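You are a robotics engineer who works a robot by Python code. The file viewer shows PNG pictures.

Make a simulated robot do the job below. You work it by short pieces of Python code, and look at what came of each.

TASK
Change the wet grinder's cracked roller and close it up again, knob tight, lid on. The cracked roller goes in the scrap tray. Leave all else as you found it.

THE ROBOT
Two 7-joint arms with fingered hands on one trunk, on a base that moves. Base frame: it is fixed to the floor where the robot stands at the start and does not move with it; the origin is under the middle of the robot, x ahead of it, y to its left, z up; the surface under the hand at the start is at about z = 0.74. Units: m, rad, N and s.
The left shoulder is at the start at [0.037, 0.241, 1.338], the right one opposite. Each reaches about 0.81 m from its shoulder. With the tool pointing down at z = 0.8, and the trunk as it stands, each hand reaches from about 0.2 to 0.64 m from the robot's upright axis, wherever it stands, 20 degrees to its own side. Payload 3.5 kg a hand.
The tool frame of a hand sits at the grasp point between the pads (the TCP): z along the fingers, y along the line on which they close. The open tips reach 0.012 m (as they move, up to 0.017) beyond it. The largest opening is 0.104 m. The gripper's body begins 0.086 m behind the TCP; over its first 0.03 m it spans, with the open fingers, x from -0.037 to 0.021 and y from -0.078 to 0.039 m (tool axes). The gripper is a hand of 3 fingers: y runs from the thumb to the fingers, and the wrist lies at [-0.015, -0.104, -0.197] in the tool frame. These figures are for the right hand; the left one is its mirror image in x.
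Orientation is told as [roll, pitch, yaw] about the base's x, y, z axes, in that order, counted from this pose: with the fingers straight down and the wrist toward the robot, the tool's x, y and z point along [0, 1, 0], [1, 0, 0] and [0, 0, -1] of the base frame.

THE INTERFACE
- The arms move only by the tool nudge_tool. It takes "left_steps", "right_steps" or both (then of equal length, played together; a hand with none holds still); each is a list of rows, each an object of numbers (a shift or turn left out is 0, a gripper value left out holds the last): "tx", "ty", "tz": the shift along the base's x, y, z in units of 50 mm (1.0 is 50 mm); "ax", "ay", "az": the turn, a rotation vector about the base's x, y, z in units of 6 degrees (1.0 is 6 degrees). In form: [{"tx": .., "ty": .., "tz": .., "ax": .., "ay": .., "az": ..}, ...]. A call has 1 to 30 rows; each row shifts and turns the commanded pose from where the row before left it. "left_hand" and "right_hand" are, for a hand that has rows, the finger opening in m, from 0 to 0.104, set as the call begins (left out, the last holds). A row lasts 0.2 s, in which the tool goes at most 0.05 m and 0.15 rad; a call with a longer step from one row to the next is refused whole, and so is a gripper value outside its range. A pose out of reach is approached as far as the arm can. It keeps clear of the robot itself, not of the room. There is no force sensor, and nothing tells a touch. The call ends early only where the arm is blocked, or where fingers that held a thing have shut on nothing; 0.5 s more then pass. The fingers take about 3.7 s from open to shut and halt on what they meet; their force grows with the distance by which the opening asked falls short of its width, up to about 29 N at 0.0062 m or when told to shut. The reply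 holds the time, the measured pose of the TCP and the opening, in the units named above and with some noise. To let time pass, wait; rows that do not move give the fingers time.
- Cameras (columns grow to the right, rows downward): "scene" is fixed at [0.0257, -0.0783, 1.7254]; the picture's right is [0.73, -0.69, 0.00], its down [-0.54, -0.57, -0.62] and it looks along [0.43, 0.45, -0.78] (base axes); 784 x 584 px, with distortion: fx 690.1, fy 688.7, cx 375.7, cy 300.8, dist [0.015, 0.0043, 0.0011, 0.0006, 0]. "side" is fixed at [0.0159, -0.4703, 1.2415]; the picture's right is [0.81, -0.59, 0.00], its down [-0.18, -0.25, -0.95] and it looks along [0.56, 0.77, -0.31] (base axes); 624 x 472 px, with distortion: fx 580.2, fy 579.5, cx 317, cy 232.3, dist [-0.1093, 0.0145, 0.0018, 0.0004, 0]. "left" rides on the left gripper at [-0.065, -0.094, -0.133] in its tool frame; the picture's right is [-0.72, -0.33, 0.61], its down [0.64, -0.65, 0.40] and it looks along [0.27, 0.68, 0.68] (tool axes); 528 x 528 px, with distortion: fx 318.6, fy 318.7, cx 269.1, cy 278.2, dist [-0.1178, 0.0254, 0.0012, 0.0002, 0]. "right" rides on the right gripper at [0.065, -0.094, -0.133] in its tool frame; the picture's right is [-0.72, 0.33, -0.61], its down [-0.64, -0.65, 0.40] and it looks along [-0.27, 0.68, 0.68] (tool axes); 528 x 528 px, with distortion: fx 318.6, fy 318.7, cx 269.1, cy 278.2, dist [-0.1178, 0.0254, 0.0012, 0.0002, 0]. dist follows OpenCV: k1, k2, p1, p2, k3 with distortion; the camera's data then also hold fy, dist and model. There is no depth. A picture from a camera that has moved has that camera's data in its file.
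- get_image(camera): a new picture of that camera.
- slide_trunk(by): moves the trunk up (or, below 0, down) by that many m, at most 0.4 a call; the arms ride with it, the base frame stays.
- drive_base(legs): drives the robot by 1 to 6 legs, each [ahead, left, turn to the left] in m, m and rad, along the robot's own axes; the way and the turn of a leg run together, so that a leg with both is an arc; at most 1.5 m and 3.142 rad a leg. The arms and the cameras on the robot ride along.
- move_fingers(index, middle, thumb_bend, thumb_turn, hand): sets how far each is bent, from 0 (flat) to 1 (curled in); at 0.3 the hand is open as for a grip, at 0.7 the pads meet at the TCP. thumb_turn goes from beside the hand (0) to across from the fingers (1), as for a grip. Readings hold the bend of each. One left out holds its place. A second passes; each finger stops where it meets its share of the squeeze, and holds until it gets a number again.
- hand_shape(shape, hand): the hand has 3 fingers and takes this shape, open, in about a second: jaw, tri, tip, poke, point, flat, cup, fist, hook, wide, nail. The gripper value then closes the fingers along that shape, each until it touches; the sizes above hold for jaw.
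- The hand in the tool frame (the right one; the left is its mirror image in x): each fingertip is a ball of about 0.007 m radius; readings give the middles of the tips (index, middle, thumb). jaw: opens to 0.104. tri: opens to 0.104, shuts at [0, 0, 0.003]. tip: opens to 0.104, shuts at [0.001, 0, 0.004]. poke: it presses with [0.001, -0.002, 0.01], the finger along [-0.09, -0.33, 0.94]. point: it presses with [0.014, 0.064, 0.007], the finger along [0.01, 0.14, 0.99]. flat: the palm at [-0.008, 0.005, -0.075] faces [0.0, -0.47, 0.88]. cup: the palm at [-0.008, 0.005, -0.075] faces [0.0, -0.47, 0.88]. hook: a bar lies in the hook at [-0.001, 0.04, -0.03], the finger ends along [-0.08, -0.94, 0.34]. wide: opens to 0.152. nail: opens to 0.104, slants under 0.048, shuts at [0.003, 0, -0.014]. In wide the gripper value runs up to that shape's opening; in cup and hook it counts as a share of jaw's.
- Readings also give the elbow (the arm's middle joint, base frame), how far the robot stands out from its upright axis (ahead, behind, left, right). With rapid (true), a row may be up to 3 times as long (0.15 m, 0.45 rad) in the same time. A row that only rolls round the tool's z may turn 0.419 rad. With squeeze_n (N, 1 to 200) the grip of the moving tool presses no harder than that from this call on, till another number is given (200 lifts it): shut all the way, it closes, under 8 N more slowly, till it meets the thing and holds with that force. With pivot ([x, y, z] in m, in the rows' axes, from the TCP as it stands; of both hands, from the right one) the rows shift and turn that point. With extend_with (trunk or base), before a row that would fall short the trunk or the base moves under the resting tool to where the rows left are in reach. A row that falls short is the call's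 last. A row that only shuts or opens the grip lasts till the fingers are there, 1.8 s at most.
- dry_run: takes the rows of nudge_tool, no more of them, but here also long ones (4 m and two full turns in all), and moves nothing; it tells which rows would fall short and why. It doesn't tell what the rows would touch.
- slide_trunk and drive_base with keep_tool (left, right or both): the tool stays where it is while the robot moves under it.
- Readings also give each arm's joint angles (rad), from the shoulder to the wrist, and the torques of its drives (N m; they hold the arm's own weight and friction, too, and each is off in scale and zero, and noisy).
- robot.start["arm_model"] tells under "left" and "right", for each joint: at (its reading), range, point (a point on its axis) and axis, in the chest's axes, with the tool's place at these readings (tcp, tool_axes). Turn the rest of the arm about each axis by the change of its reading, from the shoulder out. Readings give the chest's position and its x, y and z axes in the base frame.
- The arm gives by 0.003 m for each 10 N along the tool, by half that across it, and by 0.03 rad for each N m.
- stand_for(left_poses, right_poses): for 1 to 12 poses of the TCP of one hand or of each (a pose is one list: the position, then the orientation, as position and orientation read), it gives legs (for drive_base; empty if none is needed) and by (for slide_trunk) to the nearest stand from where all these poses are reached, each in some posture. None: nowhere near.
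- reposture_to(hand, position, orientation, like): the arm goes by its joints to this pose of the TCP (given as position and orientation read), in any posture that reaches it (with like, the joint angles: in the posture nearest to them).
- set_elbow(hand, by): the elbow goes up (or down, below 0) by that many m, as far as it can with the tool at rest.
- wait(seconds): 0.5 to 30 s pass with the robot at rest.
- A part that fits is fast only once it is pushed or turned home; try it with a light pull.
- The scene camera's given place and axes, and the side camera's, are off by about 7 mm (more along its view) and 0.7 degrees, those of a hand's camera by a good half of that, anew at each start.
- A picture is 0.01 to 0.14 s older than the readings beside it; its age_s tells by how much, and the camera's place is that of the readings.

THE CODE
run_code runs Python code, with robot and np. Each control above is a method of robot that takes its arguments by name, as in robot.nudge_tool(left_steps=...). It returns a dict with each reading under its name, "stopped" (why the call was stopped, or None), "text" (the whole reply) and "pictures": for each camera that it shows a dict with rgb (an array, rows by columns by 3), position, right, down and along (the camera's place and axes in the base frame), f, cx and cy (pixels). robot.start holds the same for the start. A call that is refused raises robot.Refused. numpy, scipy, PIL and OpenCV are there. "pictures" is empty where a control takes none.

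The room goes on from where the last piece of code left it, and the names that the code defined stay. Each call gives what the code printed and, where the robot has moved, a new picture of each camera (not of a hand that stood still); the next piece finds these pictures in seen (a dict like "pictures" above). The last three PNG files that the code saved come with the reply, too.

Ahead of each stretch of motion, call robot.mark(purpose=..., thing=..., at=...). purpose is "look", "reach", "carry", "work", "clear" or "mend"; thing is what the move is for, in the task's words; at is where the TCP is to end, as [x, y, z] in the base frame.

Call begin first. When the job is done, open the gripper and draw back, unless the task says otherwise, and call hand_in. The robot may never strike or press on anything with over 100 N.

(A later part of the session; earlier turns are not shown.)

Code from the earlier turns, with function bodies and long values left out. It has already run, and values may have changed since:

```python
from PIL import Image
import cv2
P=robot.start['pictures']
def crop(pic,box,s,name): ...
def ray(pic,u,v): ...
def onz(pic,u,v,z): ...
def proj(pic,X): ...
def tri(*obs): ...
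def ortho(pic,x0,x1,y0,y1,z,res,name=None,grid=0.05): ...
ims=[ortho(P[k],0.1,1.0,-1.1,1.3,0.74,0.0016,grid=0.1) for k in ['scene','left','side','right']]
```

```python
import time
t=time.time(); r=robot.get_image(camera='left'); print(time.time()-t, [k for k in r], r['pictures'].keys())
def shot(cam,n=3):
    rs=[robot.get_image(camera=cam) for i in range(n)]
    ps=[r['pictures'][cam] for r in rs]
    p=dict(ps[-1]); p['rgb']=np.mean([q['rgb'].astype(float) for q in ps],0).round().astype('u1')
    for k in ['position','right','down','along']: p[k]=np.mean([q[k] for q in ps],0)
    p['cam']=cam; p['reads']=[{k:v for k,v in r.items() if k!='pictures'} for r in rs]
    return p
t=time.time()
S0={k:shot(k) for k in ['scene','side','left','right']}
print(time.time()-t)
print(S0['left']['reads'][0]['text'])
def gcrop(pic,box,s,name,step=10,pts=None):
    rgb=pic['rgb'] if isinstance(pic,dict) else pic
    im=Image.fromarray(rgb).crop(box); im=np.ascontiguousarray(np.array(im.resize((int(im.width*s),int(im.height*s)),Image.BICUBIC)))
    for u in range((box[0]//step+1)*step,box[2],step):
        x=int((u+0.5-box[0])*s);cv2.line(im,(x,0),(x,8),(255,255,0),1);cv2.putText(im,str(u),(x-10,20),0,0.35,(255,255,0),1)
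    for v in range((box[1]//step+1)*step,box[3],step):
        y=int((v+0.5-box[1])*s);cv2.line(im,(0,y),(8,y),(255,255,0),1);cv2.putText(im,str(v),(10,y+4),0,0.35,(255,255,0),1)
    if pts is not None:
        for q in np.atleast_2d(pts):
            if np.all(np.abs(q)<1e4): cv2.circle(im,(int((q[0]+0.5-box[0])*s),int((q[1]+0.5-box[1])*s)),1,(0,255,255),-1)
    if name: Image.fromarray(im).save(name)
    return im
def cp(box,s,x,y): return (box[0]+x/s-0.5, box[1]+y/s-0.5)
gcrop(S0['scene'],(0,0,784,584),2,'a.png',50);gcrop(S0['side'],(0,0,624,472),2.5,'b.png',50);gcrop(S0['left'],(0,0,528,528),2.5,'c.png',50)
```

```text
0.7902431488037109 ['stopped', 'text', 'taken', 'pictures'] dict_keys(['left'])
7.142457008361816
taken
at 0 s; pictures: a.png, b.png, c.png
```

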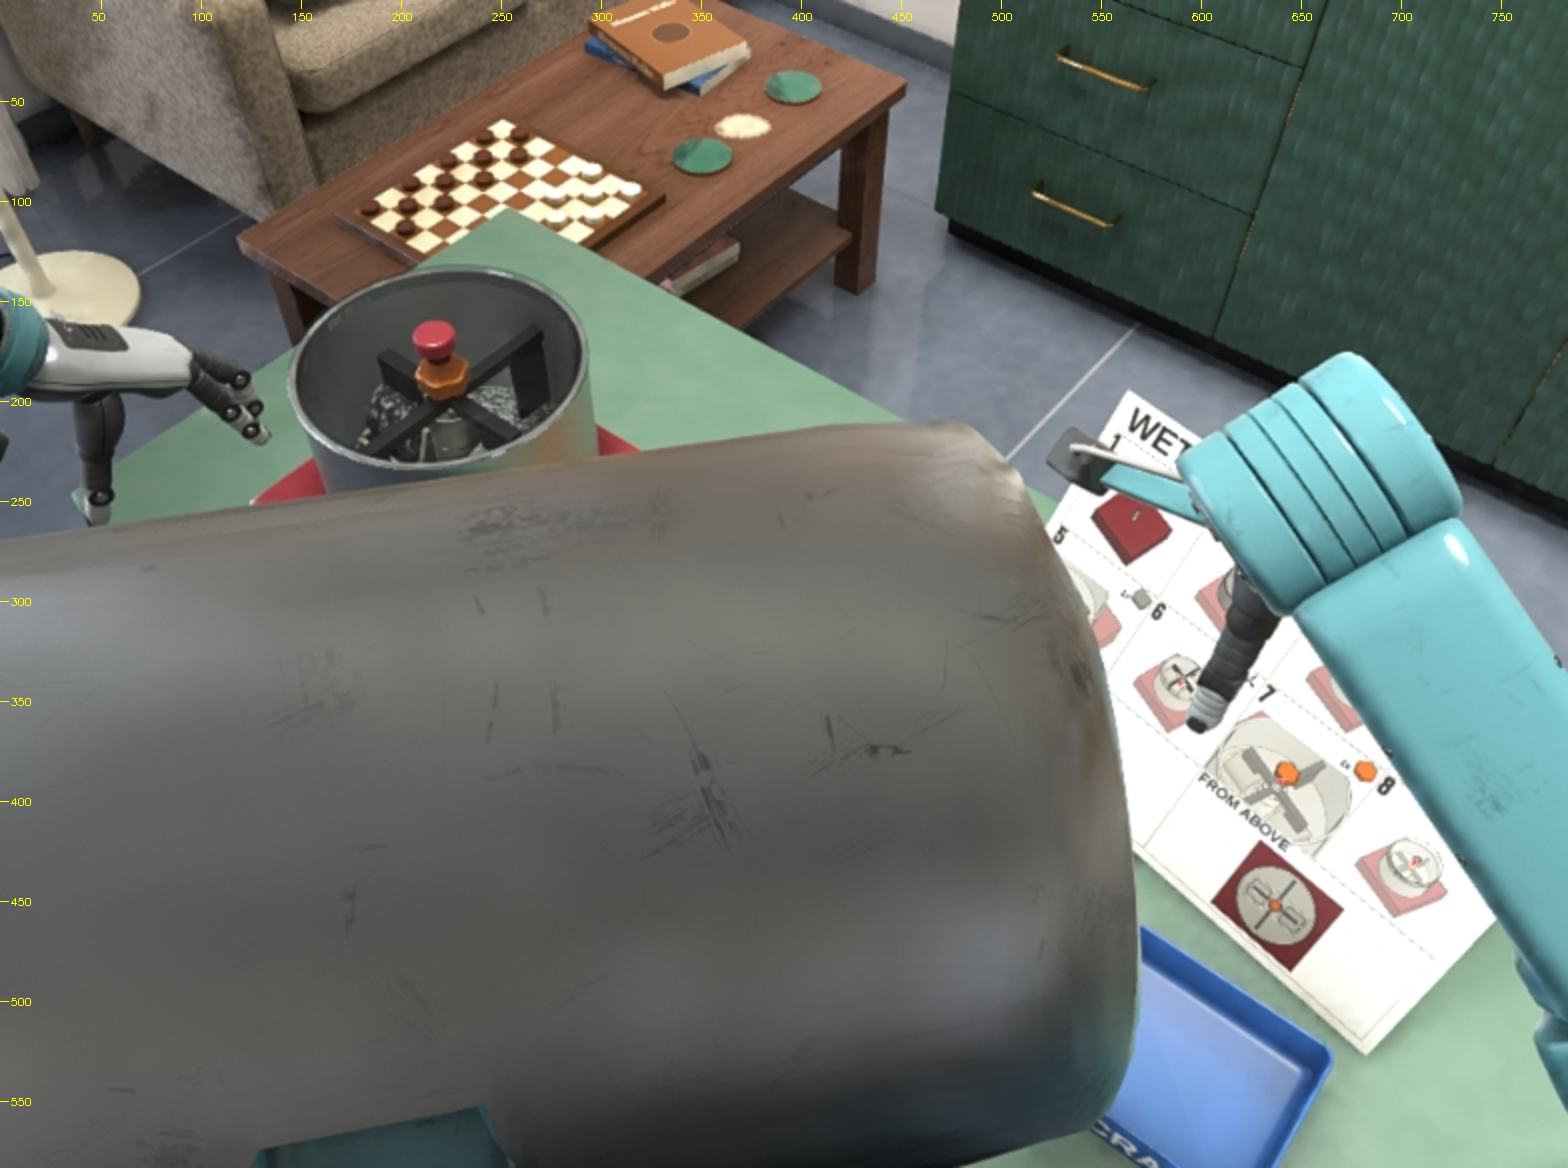

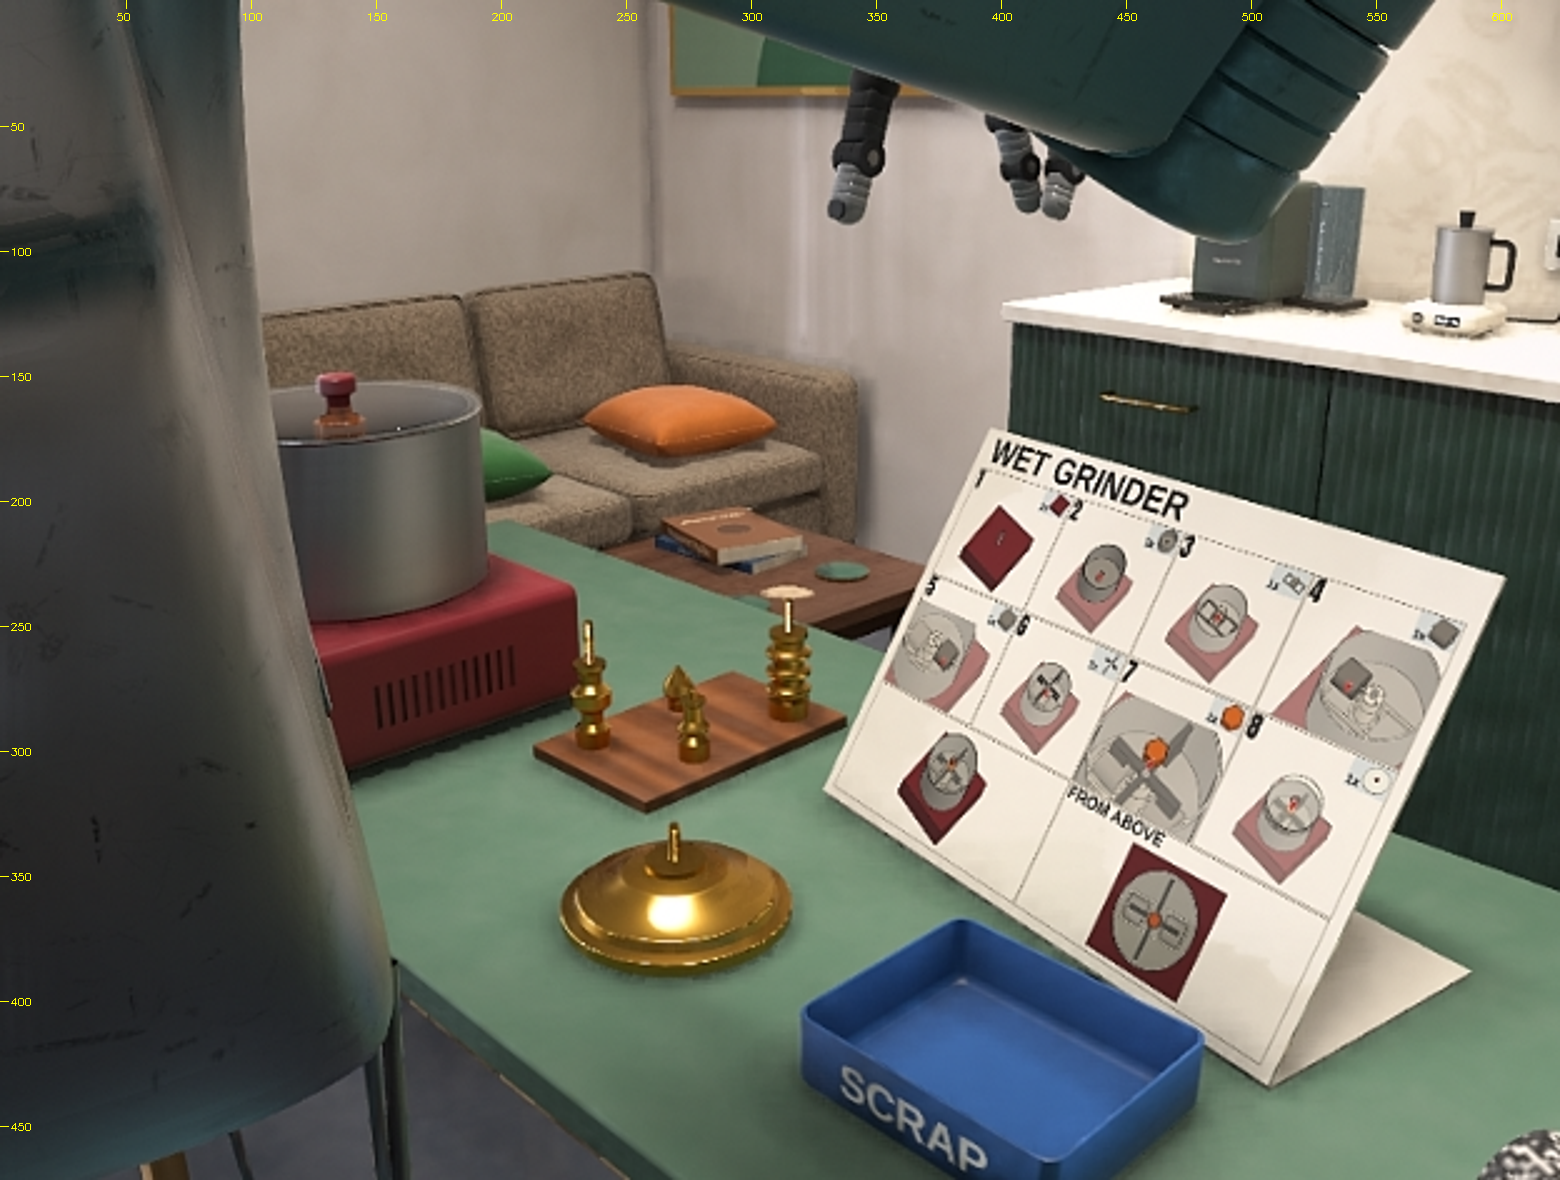

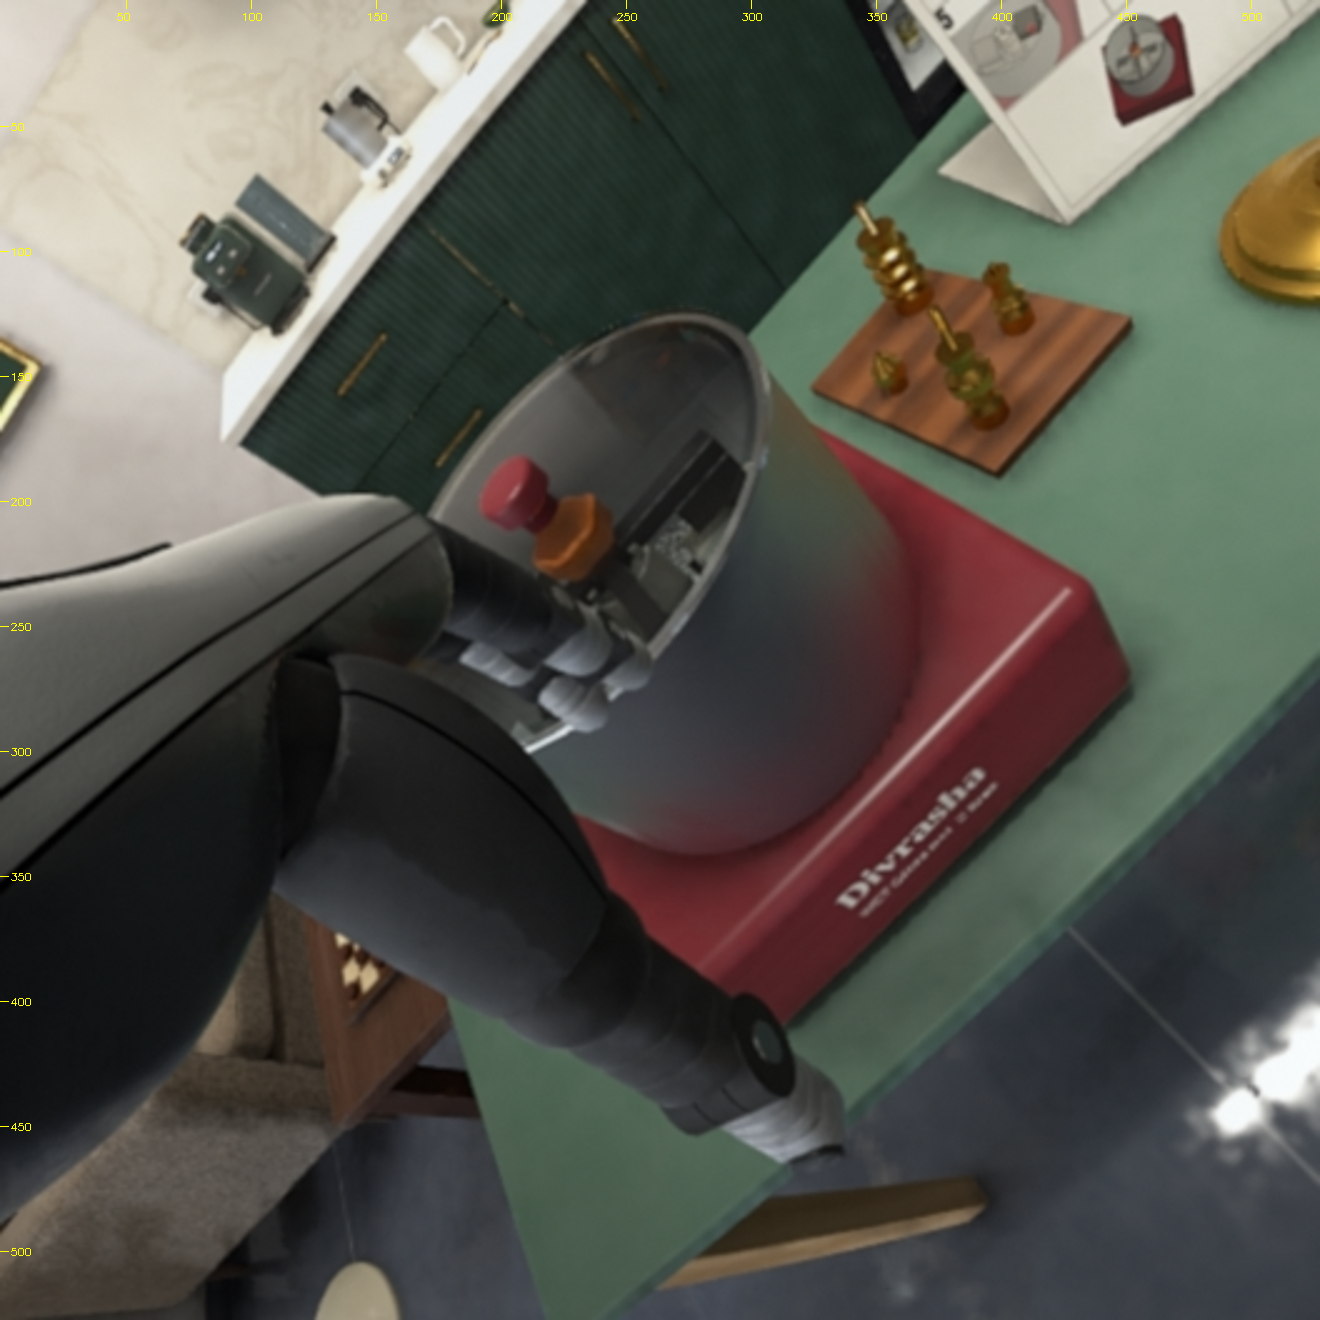

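```python
from scipy.spatial.transform import Rotation as Rot
from scipy.optimize import least_squares
CAL={k:np.zeros(6) for k in ['scene','side','left','right']}
def orth(R):
    U,_,V=np.linalg.svd(R);return U@V
def cal(p,c=None):
    c=CAL[p['cam']] if c is None else c
    R=orth(np.array([p['right'],p['down'],p['along']]).T)
    q=dict(p); q['position']=np.array(p['position'])+R@c[:3]; R2=R@Rot.from_rotvec(c[3:]).as_matrix()
    q['right'],q['down'],q['along']=R2.T; return q
def proj(pic,X):
    X=np.array(X,float); one=X.ndim==1
    c=(np.atleast_2d(X)-pic['position'])@np.array([pic['right'],pic['down'],pic['along']]).T
    x=c[:,0]/c[:,2];y=c[:,1]/c[:,2];r2=x*x+y*y;k1,k2,p1,p2,k3=pic['dist'];f=1+k1*r2+k2*r2*r2
    o=np.stack([(x*f+2*p1*x*y+p2*(r2+2*x*x))*pic['f']+pic['cx'],(y*f+p1*(r2+2*y*y)+2*p2*x*y)*pic['fy']+pic['cy']],1)
    return o[0] if one else o
OBS=[]; KNOWN={}
def add(pic,box,s,d,sig=0.7):
    for n,(x,y) in d.items(): OBS.append((n,pic,np.array(cp(box,s,x,y)),sig))
add(S0['scene'],(0,0),2,dict(sTL=(1128,390),sBR=(1367,1054),fa=(1275,905),s7=(1287,773),i7=(1365,771),lidk=(434,334),cg=(793,87),cc=(742,126),h1=(1103,73),h2=(1073,209),seam=(1303,67)))
add(S0['side'],(0,0),2.5,dict(sTL=(991,428),sTR=(1506,577),sBL=(823,791),sBR=(1269,1086),fa=(1154,920),s7=(1156,750),i7=(1232,717),lidk=(336,377),cg=(842,571),cc=(786,593),h1=(1148,403),bNL=(533,748),bNR=(645,803),bFL=(735,672),ket=(1468,212),cnt=(1003,304),p1=(588,621),p2=(789,599),cone=(678,664)))
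add(S0['left'],(0,0),2.5,dict(sBL=(1069,223),lidk=(508,487),h1=(362,365),h2=(459,438),bNL=(998,470),bNR=(1130,316),bFL=(812,386),p1=(934,310),p2=(858,203),cone=(877,352),ket=(323,106),cnt=(221,434),seam=(507,303)))
add(S0['right'],(0,90),4,dict(sTL=(474,55),sTR=(1268,837),sBL=(58,632),sBR=(793,1234),fa=(674,1041),s7=(714,838),i7=(843,845),bNR=(64,383)))
PTS={}
def bundle(verbose=True):
    cams=list(CAL); names=sorted({o[0] for o in OBS if sum(1 for q in OBS if q[0]==o[0])>1 or o[0] in KNOWN})
    X0=[]
    for n in names:
        X0.append(KNOWN[n][0] if n in KNOWN else tri(*[(cal(o[1]),*o[2]) for o in OBS if o[0]==n])[0])
    ob=[o for o in OBS if o[0] in names]; pics={id(o[1]):o[1] for o in ob}
    def f(x):
        C={k:x[6*i:6*i+6] for i,k in enumerate(cams)};X=dict(zip(names,x[24:].reshape(-1,3)))
        pc={i:cal(p,C[p['cam']]) for i,p in pics.items()}
        r=[(proj(pc[id(p)],X[n])-uv)/s for n,p,uv,s in ob]
        for k in cams:
            m=1 if k in('scene','side') else 0.55
            r.append(C[k]/(np.array([.005,.005,.008,.008,.008,.008])*m))
        for n in names:
            if n in KNOWN: r.append((X[n]-KNOWN[n][0])/KNOWN[n][1])
        return np.concatenate(r)
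    s=least_squares(f,np.concatenate([CAL[k] for k in cams]+X0),loss='soft_l1',f_scale=2,x_scale=0.01)
    for i,k in enumerate(cams): CAL[k]=s.x[6*i:6*i+6]; print(k,CAL[k])
    r=f(s.x)
    for n,X in zip(names,s.x[24:].reshape(-1,3)):
        PTS[n]=X
        if verbose: print(n,X,[round(float(np.linalg.norm(r[2*i:2*i+2])*o[3]),1) for i,o in enumerate(ob) if o[0]==n])
bundle()
R0=np.array([[0,1,0],[1,0,0],[0,0,-1.]]).T
def toolR(o): return Rot.from_euler('xyz',o).as_matrix()@R0
def tips(r,h): return np.array(r[h+'_position'])+np.array(r[h+'_fingertips'])@toolR(r[h+'_orientation']).T
st=robot.start
a=gcrop(S0['scene'],(20,160,150,275),6,None,pts=proj(cal(S0['scene']),tips(st,'left')))
b=gcrop(S0['side'],(320,0,450,115),6,None,pts=proj(cal(S0['side']),tips(st,'right')))
Image.fromarray(np.hstack([a,b])).save('a.png')
gcrop(S0['right'],(0,0,528,528),2.5,'b.png',50,pts=proj(cal(S0['right']),tips(st,'right')))
gcrop(S0['left'],(160,220,380,480),4,'c.png',50,pts=proj(cal(S0['left']),tips(st,'left')));
```

```text
scene [ 0.0037  0.0315 -0.0046  0.0336 -0.0131 -0.0182]
side [-0.0031 -0.0064  0.0117 -0.0076  0.0032 -0.0052]
left [-0.004   0.0003  0.0044  0.0056  0.0042  0.001 ]
right [ 0.0008  0.0026  0.0006 -0.0012 -0.0051 -0.0074]
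bFL [0.685  0.5315 0.7596] [0.2, 0.2]
bNL [0.4702 0.4962 0.7583] [0.4, 0.4]
bNR [0.665  0.3775 0.7012] [70.6, 56.4, 36.9]
cc [1.5193 1.5939 0.3714] [0.8, 1.1]
cg [1.6731 1.6231 0.3775] [0.7, 1.0]
cnt [1.7685 1.3224 0.9181] [0.5, 0.5]
cone [0.6013 0.4904 0.8003] [0.0, 0.0]
fa [0.6215 0.0032 0.7944] [0.5, 0.2, 0.4]
h1 [1.6642 0.9909 0.8012] [46.2, 18.1, 5.0]
h2 [1.5624 0.9    0.5262] [1.1, 25.8]
i7 [0.683  0.0096 0.9042] [0.6, 0.3, 0.6]
ket [2.2132 0.7471 1.0998] [0.5, 0.6]
lidk [0.4013 0.6942 1.0301] [1.3, 1.8, 0.3]
p1 [0.5092 0.4706 0.8628] [0.4, 0.3]
p2 [0.6674 0.4262 0.8628] [0.4, 0.4]
s7 [0.6669 0.0501 0.8722] [0.4, 0.3, 0.4]
sBL [0.6138 0.3112 0.7552] [0.7, 1.0, 0.9]
sBR [ 0.597  -0.1027  0.7536] [0.8, 0.3, 0.7]
sTL [0.7638 0.3045 1.0121] [0.8, 0.3, 0.5]
sTR [ 0.7421 -0.111   1.0126] [0.2, 0.2]
seam [1.9478 0.7996 0.6436] [0.9, 9.7]
at 0 s; pictures: a.png, b.png, c.png
```

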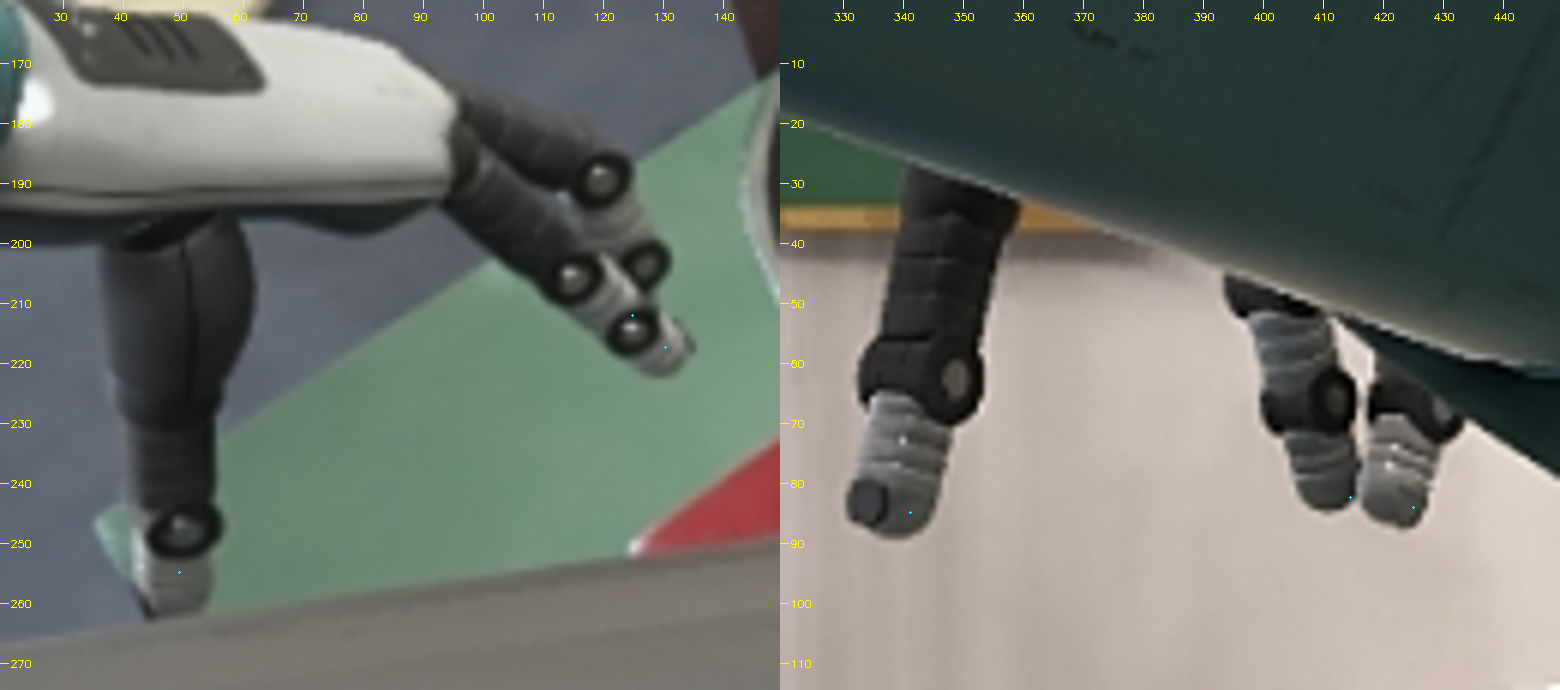

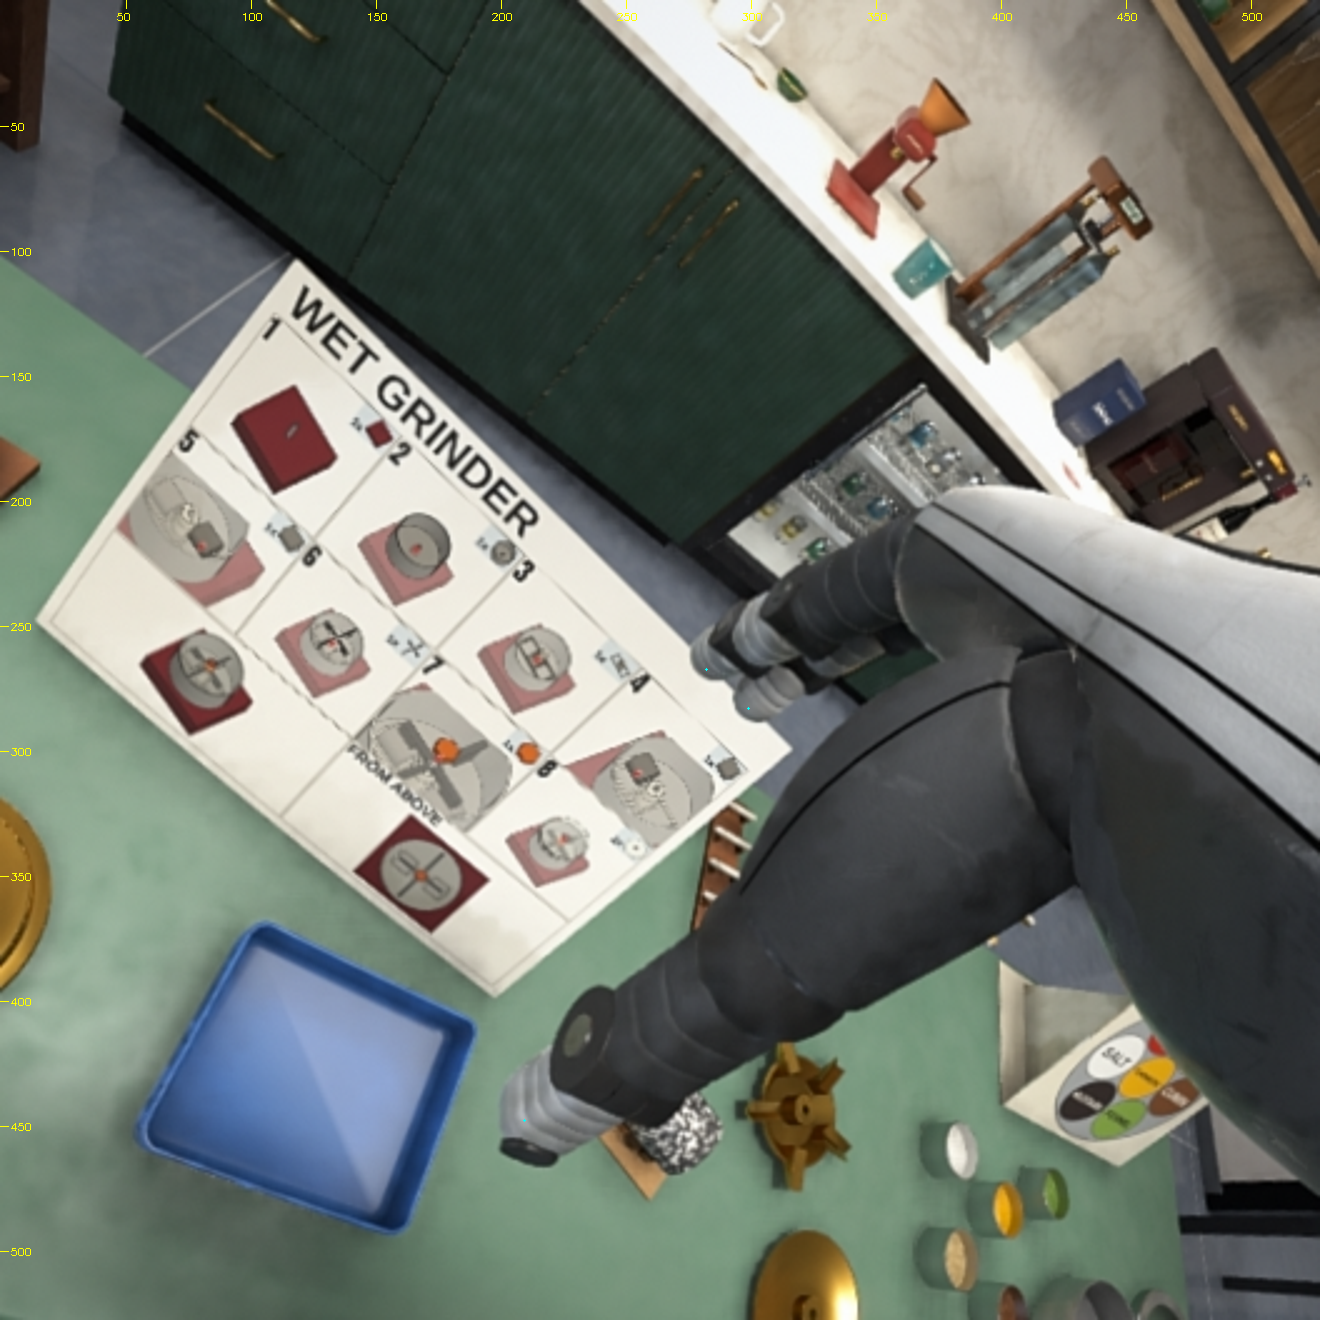

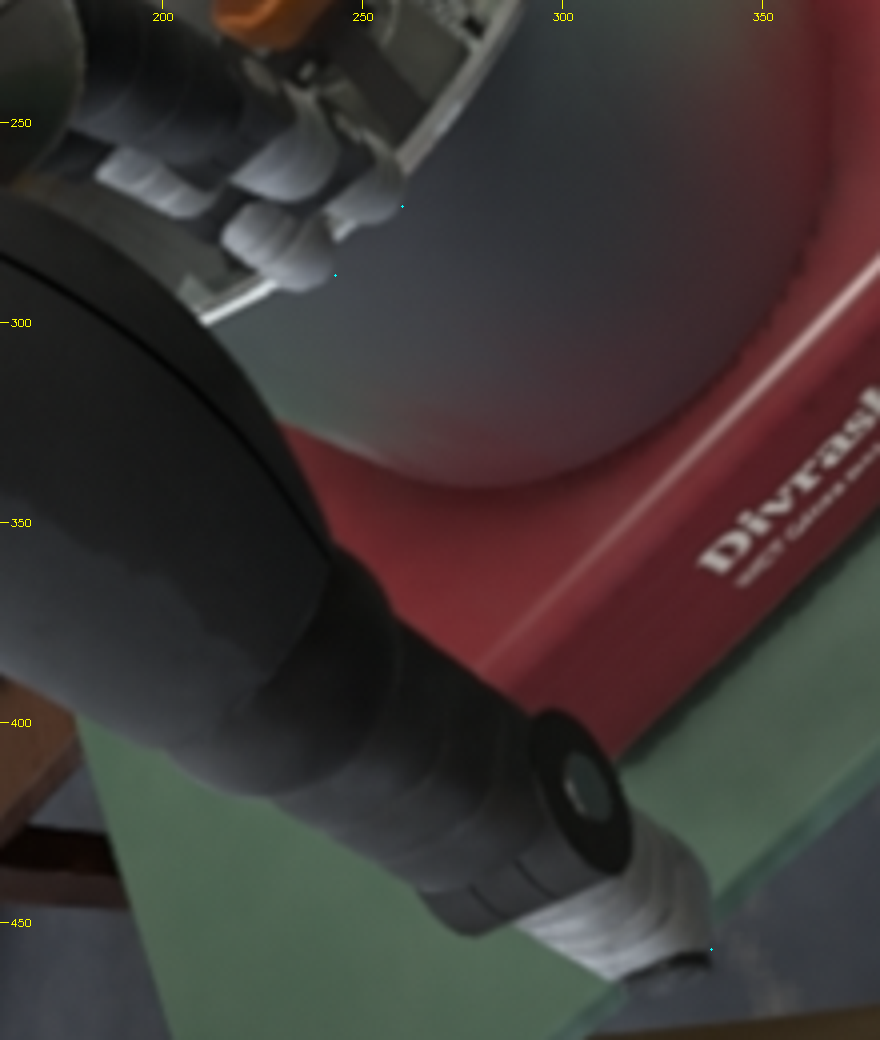

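```python
OBS=[o for o in OBS if not((o[1] is S0['scene'] and o[0] in('h1','h2')) or (o[1] is S0['right'] and o[0]=='bNR'))]
add(S0['scene'],(0,0),2,dict(h2=(1103,73),h3=(1073,209),seam2=(1253,216)))
add(S0['right'],(0,0),2.5,dict(bFR=(39,464),h3=(238,132),seam=(447,75),seam2=(390,185),dh1=(700,172),dh2=(736,202)))
add(S0['left'],(0,0),2.5,dict(dh1=(587,52),dh2=(616,19)))
add(S0['side'],(0,0),2.5,dict(bFR=(846,716)))
for h in('left','right'):
    for n,X in zip('imt',tips(st,h)): KNOWN[h[0]+n+'0']=(X,0.0015)
add(S0['left'],(160,220),4,dict(li0=(371,192),lm0=(300,258),lt0=(655,912)),2)
add(S0['right'],(0,0),2.5,dict(ri0=(713,658),rm0=(755,699),rt0=(537,1112)),2)
add(S0['side'],(320,0),6,dict(ri0=(1329-780,482),rm0=(1393-780,498),rt0=(897-780,503)),1)
add(S0['scene'],(20,160),6,dict(li0=(658,348),lt0=(176,585)),1.5)
add(S0['scene'],(0,0),2,dict(rt0=(1207,712)),2)
for k in CAL: CAL[k]=np.zeros(6)
bundle()
```

```text
scene [ 0.0007  0.001  -0.0065  0.0017 -0.01   -0.012 ]
side [ 0.0014 -0.0011  0.0025 -0.0065 -0.0002 -0.0041]
left [ 0.002   0.0011 -0.0009 -0.0001 -0.0016  0.0015]
right [-0.0026  0.004   0.0012 -0.0064  0.0043 -0.0032]
bFL [0.6845 0.5314 0.7548] [0.2, 0.2]
bFR [0.7042 0.3956 0.7561] [0.0, 0.0]
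bNL [0.4676 0.4946 0.7538] [0.3, 0.2]
bNR [0.4917 0.3605 0.7548] [0.6, 0.5]
cc [1.3925 1.4345 0.4367] [0.0, 0.0]
cg [1.5248 1.4505 0.4466] [0.2, 0.3]
cnt [1.7805 1.3374 0.9157] [0.9, 0.9]
cone [0.5999 0.4893 0.7959] [0.1, 0.1]
dh1 [1.9495 0.3049 0.8157] [0.5, 0.6]
dh2 [1.9659 0.2222 0.8177] [0.3, 0.3]
fa [ 0.6218 -0.0016  0.7887] [0.1, 0.1, 0.0]
h1 [1.852  1.0637 0.7756] [0.4, 0.5]
h2 [1.841  1.0584 0.5148] [0.1, 0.0]
h3 [1.8018 1.0367 0.2848] [0.5, 0.7]
i7 [0.6847 0.0057 0.8993] [0.1, 0.2, 0.3]
ket [2.2301 0.7554 1.097 ] [0.3, 0.4]
li0 [0.2402 0.6692 1.041 ] [0.5, 0.4]
lidk [0.4014 0.6931 1.0269] [0.0, 0.7, 0.3]
lm0 [0.2406 0.6866 1.0399] [1.3]
lt0 [0.1219 0.6745 1.0413] [0.5, 0.8]
p1 [0.507  0.4685 0.859 ] [0.5, 0.4]
p2 [0.6668 0.4246 0.8586] [0.3, 0.3]
ri0 [0.5357 0.0461 1.1969] [0.3, 0.2]
rm0 [0.5367 0.0291 1.1953] [0.6, 0.4]
rt0 [0.4189 0.0399 1.1975] [0.8, 0.4, 2.2]
s7 [0.6681 0.0462 0.8671] [0.5, 0.4, 0.3]
sBL [0.6155 0.3087 0.7493] [0.5, 0.3, 0.2]
sBR [ 0.5965 -0.1092  0.7482] [0.2, 0.0, 0.2]
sTL [0.7629 0.3004 1.0095] [0.4, 0.3, 0.6]
sTR [ 0.7433 -0.1171  1.0086] [0.1, 0.1]
seam [1.9262 0.7736 0.6111] [0.5, 0.7, 0.3]
seam2 [1.8751 0.7517 0.3855] [0.3, 0.4]
at 0 s; pictures: none, as the robot has not moved
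```

```python
C0={k:cal(v) for k,v in S0.items()}
def circ(c,r,n=120):
    a=np.linspace(0,2*np.pi,n,endpoint=False);return np.array(c)+np.stack([r*np.cos(a),r*np.sin(a),0*a],1)
def fitcirc(obs,x0,fix=None):
    def f(x):
        r=[]
        for pic,uv in obs:
            pp=proj(pic,circ(x[:3],x[3],720));cen=pp.mean(0)
            for q in uv:
                i=np.argmin(np.linalg.norm(pp-q,axis=1));t=pp[(i+1)%720]-pp[i-1];n=np.array([-t[1],t[0]]);n/=np.linalg.norm(n);r.append(n@(pp[i]-q))
        if fix:
            for i,v in fix.items(): r.append((x[i]-v)*1e5)
        return np.array(r)
    s=least_squares(f,x0,x_scale=0.01,loss='soft_l1');return s.x,np.round(s.fun,1)
sc=[cp((120,110),6,*q) for q in [(155,480),(230,310),(420,195),(680,150),(900,205),(1030,400),(960,565),(780,697),(540,738),(330,703),(200,612)]]
sd=[cp((90,130),4,*q) for q in [(100,188),(200,187),(300,175),(380,153),(409,125),(370,100),(280,92),(100,100)]]
lf=[cp((150,100),4,*q) for q in [(100,410),(200,275),(350,150),(490,108),(590,160),(622,280),(560,480),(450,635),(270,790)]]
x,r=fitcirc([(C0['scene'],sc),(C0['side'],sd),(C0['left'],lf)],[0.4,0.69,0.99,0.115]);print(x,r)
print('orange top',tri((C0['scene'],*cp((120,110),6,606,452)),(C0['left'],*cp((150,100),4,305,448)),(C0['side'],*cp((90,130),4,184,150))))
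print('lid knob dia',128/6/690*np.dot(PTS['lidk']-C0['scene']['position'],C0['scene']['along']),'orange',163/6/690*np.dot(PTS['lidk']-[0,0,.04]-C0['scene']['position'],C0['scene']['along']))
TZ=0.744
print('table FL',onz(C0['scene'],*cp((0,0),2,507,208),TZ),'NL',onz(C0['scene'],*cp((20,160),6,93,517),TZ))
print('near edge',[onz(C0['left'],*cp((0,0),2.5,*q),TZ) for q in[(1319,655),(900,1060),(610,1312)]],onz(C0['side'],*cp((0,0),2.5,670,1165),TZ))
print('base NR bottom',onz(C0['left'],*cp((0,0),2.5,1130,683),TZ+.004),onz(C0['left'],*cp((0,0),2.5,790,1020),TZ+.004))
print('tray',[onz(C0['right'],*cp((0,0),2.5,*q),TZ+0.04) for q in[(262,918),(482,1020),(402,1238),(132,1138)]])
print('tray',tri((C0['right'],*cp((0,0),2.5,263,923)),(C0['side'],*cp((0,0),2.5,960,920))))
print('roller',onz(C0['right'],*cp((0,0),2.5,678,1130),0.79))
AM=robot.start['arm_model']
def fk(h,q,pts=False):
    m=AM[h];R=np.eye(3);t=np.zeros(3);ps=[]
    for i in range(7):
        p=np.array(m['point'][i]);a=np.array(m['axis'][i]);a=a/np.linalg.norm(a);ps.append(R@p+t)
        th=q[i]-m['at'][i];K=np.array([[0,-a[2],a[1]],[a[2],0,-a[0]],[-a[1],a[0],0]]);Ri=np.eye(3)+np.sin(th)*K+(1-np.cos(th))*K@K
        t=t+R@(p-Ri@p);R=R@Ri
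    o=(R@np.array(m['tcp'])+t,R@np.array(m['tool_axes']).T)
    return o+(np.array(ps),) if pts else o
CH=np.array(st['chest axes']).T;cpos=np.array(st['chest position'])
for h in('left','right'):
    p,R=fk(h,st[h+'_joint angles']);print(CH@p+cpos,st[h+'_position'],'\n',CH@R)
```

```text
[0.4012 0.694  0.9998 0.1149] [ 0.9  0.4  1.2  0.7  0.7  1.2  0.7 -1.4 -0.5 -0.6 -0.1  0.  -0.8 -1.
 -0.9 -1.  -1.6 -1.1 -1.4 -2.5 -2.  -1.7 -0.2  2.3  0.4 -0.3  0.3 -1.5]
orange top (array([0.4008, 0.6919, 0.9922]), [0.0013, 0.0009, 0.0017])
lid knob dia 0.0329391057027845 orange 0.04317668295474361
table FL [0.7466 1.1353 0.744 ] NL [0.1601 1.0481 0.744 ]
near edge [array([0.244 , 0.4648, 0.744 ]), array([0.2022, 0.7572, 0.744 ]), array([0.1641, 0.9972, 0.744 ])] [0.3106 0.0328 0.744 ]
base NR bottom [0.2935 0.5382 0.748 ] [0.2533 0.8042 0.748 ]
tray [array([0.5372, 0.0684, 0.784 ]), array([ 0.5634, -0.0949,  0.784 ]), array([ 0.4236, -0.1141,  0.784 ]), array([0.4009, 0.0532, 0.784 ])]
tray (array([0.5328, 0.067 , 0.7879]), [0.0013, 0.0013])
roller [ 0.5724 -0.2786  0.79  ]
[0.181  0.6733 1.0433] [0.1812, 0.6747, 1.0434] 
 [[ 0.0001  0.9999 -0.0007]
 [ 1.     -0.0002  0.0004]
 [ 0.0004 -0.0007 -0.9999]]
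[0.4791 0.039  1.1982] [0.4775, 0.04, 1.1996] 
 [[-0.0004  0.9999  0.0009]
 [ 1.      0.0004 -0.0003]
 [-0.0004  0.0009 -0.9999]]
at 0 s; pictures: none, as the robot has not moved
```

```python
G=np.array([0.401,0.693,0]);TH=np.radians(8.45);nn=np.array([np.cos(TH),np.sin(TH),0]);ll=np.array([-np.sin(TH),np.cos(TH),0]);zz=np.array([0,0,1.])
print('stand base',onz(C0['scene'],35,145,0.02))
def ik(h,p,R,q0,it=60,mid=0.0):
    rg=np.array(AM[h]['range']);lo=rg[:,0]+.03;hi=rg[:,1]-.03;q=np.array(q0,float)
    for k in range(it):
        pp,RR=fk(h,q);e=np.r_[p-pp,0.3*Rot.from_matrix(R@RR.T).as_rotvec()]
        if np.linalg.norm(e)<3e-4 and k>2: return q,True
        J=np.zeros((6,7))
        for i in range(7):
            d=q.copy();d[i]+=1e-4;p2,R2=fk(h,d);W=R2@RR.T;J[:,i]=np.r_[p2-pp,0.15*np.array([W[2,1]-W[1,2],W[0,2]-W[2,0],W[1,0]-W[0,1]])]/1e-4
        Ji=J.T@np.linalg.inv(J@J.T+1e-4*np.eye(6));u=(q-(lo+hi)/2)/((hi-lo)/2)
        dq=Ji@e-(np.eye(7)-Ji@J)@(0.15*u**7)*(k<10)
        q=np.clip(q+dq*min(1,0.3/max(abs(dq).max(),1e-9)),lo,hi)
    return q,False
for h in['left','right']:
    p,R,ps=fk(h,st[h+'_joint angles'],True);print(np.linalg.norm(ps[3]-ps[1]),np.linalg.norm(ps[5]-ps[3]))
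h='right'
for lat in[0.1,0,-0.1,-0.2]:
  for up in[0,0.1,0.2,0.3]:
    p=CH.T@(np.array([0.48,lat,0.98])-cpos-[0,0,up]);q,ok=ik(h,p,CH.T@toolR([0,0,0.4]),st[h+'_joint angles'],200);res=[]
    for sg in(-1,1):
        qq=q.copy();y=0.4
        while abs(y)<4.5:
            q2,ok2=ik(h,p,CH.T@toolR([0,0,y+sg*0.1]),qq,25)
            if not ok2:break
            qq=q2;y+=sg*0.1
        res.append(round(np.degrees(y)))
    print(lat,up,ok,res,res[1]-res[0])
for h in('left','right'):
    sg=1 if h=='right' else -1
    r=robot.stand_for(**{h+'_poses':[[G[0],G[1],0.98,0,0,TH+sg*np.radians(a)] for a in(-60,0,60,120)]});print(r['text'])
```

```text
stand base [0.5007 2.3798 0.02  ]
0.3030056427750063 0.27980409155451513
0.3029744543756229 0.27988583295181085
0.1 0 True [-34, 115] 149
0.1 0.1 True [-17, 92] 109
0.1 0.2 True [17, 46] 29
0.1 0.3 False [23, 23] 0
0 0 True [-86, 138] 224
0 0.1 True [-63, 109] 172
0 0.2 True [-34, 74] 108
0 0.3 False [23, 23] 0
-0.1 0 True [-46, 160] 206
-0.1 0.1 True [-103, 126] 229
-0.1 0.2 True [-69, 86] 155
-0.1 0.3 False [23, 23] 0
-0.2 0 True [-57, 201] 258
-0.2 0.1 True [-132, 126] 258
-0.2 0.2 True [-92, 86] 178
-0.2 0.3 True [-34, 29] 63
legs: [[0.15, 0.15, 0.0]]
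by: -0.1
legs: [[0.075, 0.6, 0.0]]
by: -0.1
at 0 s; pictures: scene, side
```

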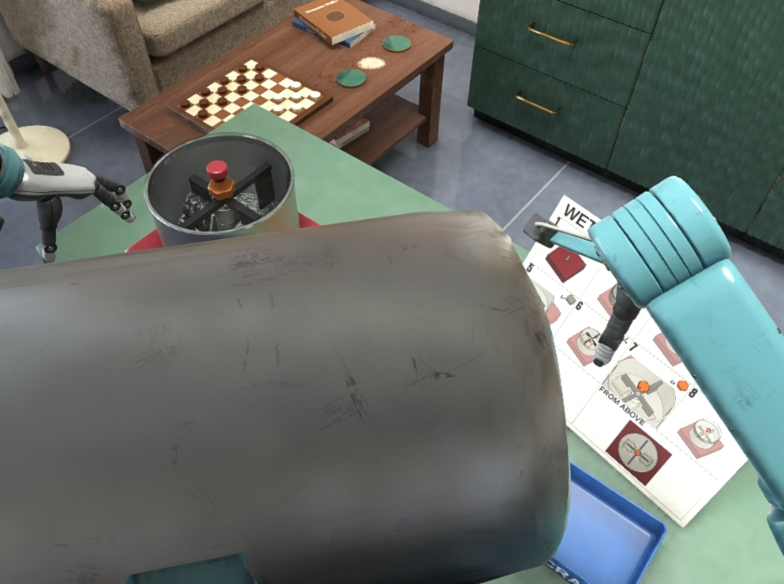

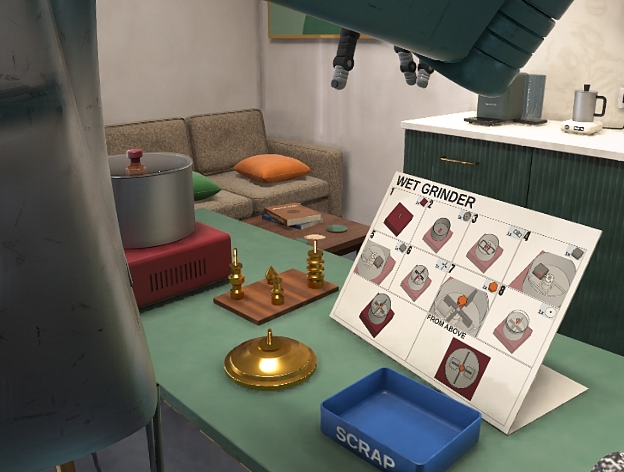

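```python
LAST=dict(robot.start)
def upd(r):
    for k,v in r.items():
        if k!='pictures': LAST[k]=v
    if r.get('stopped'): print('STOPPED:',r['stopped'])
    return r
def leg_to(x,y,th):
    x0,y0,t0=LAST['robot x, y, heading'];d=th-t0;a=t0+d/2;s=np.sinc(d/2/np.pi)
    v=np.array([[np.cos(a),np.sin(a)],[-np.sin(a),np.cos(a)]])@np.array([x-x0,y-y0])/s
    return [float(v[0]),float(v[1]),float(d)]
STAND=G-0.48*nn
robot.mark(purpose='reach',thing='wet grinder lid',at=[0.392,0.733,1.2])
lg=leg_to(STAND[0],STAND[1],TH);print(lg)
r=upd(robot.drive_base(legs=[lg]));print(r['text'])
```

```text
[-0.026317005400807208, 0.6248088733625592, 0.14948032179352083]
time_s: 3.4
left_position: [0.0052, 1.3235, 1.0429]
left_orientation: [-0.001, 0.0, 0.15]
left_opening: 0.1038
left_shape: jaw
left_bend: [0.3, 0.3, 0.3, 0.97]
left_fingertips: [[-0.0057, 0.0585, 0.0029], [0.0114, 0.0589, 0.0044], [-0.0002, -0.0592, 0.002]]
left_joint angles: [-0.571, 0.745, 1.279, 1.517, 1.351, -1.482, -0.836]
left_joint torques: [-1.9, 10.11, 4.28, 3.13, 0.43, 0.48, -0.21]
left_elbow: [-0.2145, 1.0767, 1.1652]
right_position: [0.3933, 0.7405, 1.2002]
right_orientation: [0.0, 0.001, 0.151]
right_opening: 0.1036
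right_shape: jaw
right_bend: [0.3, 0.3, 0.3, 0.97]
right_fingertips: [[0.0059, 0.0583, 0.0032], [-0.0107, 0.0592, 0.004], [0.0, -0.0589, 0.0018]]
right_joint angles: [1.332, 0.012, -1.059, 1.665, 0.597, -1.937, 1.196]
right_joint torques: [13.83, -1.31, 7.45, 2.16, -0.54, 0.23, 0.07]
right_elbow: [0.2873, 0.4632, 1.269]
trunk travel left (down, up): [-0.433, 0.321]
robot x, y, heading: [-0.0757, 0.6296, 0.151]
stands out: [0.555, 0.24, 0.741, 0.303]
chest position: [-0.0562, 0.6334, 1.3389]
chest axes: [[0.9877, 0.149, -0.0464], [-0.1492, 0.9888, -0.0011], [0.0457, 0.0081, 0.9989]]
at 3 s; pictures: scene, right, left, side
```

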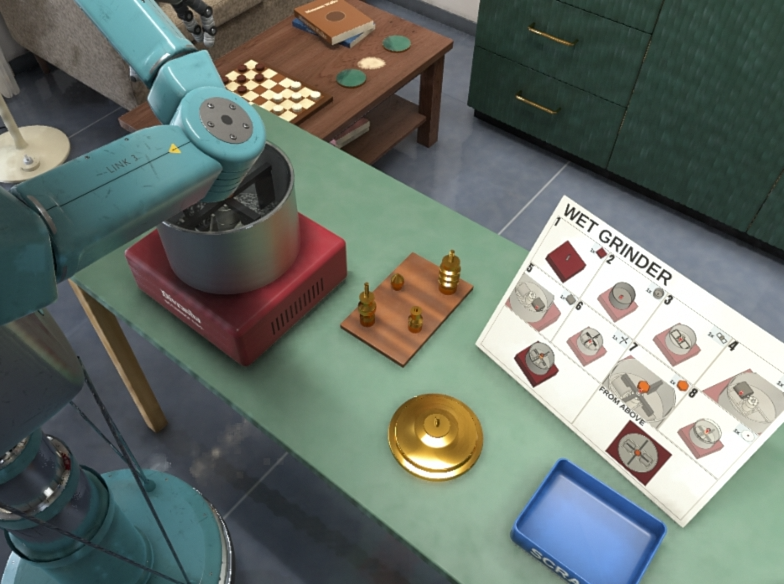

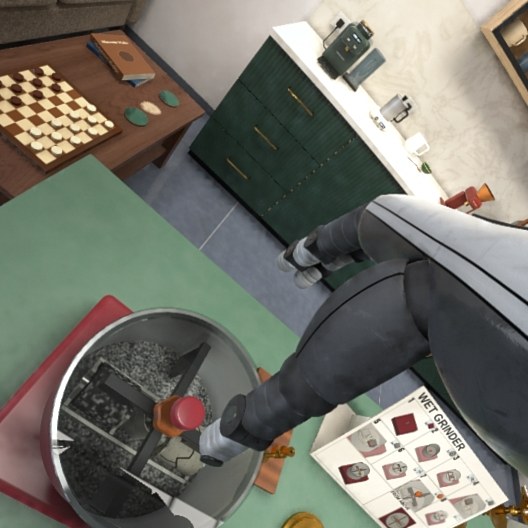

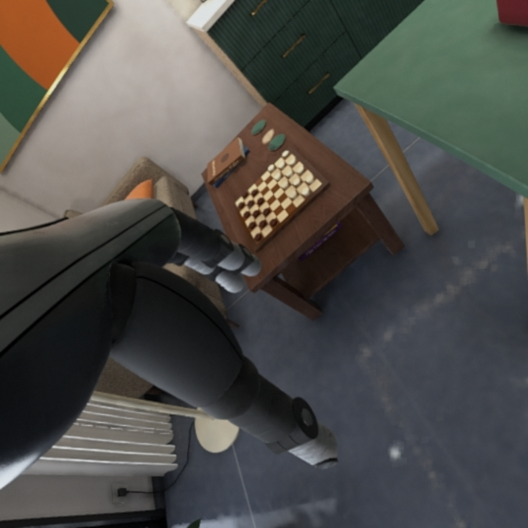

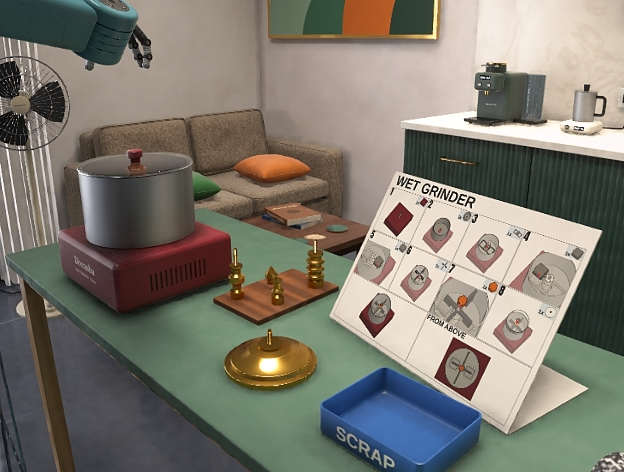

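```python
S1={k:shot(k) for k in ['scene','side','left','right']}; R1=dict(LAST)
gcrop(S1['right'],(30,290,290,528),5,'a.png',20,pts=proj(cal(S1['right']),np.vstack([circ([.4012,.694,1.0],.115),PTS['lidk']])))
gcrop(S1['right'],(0,0,528,528),2.5,'b.png',50,pts=proj(cal(S1['right']),np.array(list(PTS.values()))))
gcrop(S1['side'],(50,135,250,325),6,'c.png',20,pts=proj(cal(S1['side']),np.vstack([circ([.4012,.694,1.0],.115),PTS['lidk']])));
```

```text
at 3 s; pictures: a.png, b.png, c.png
```

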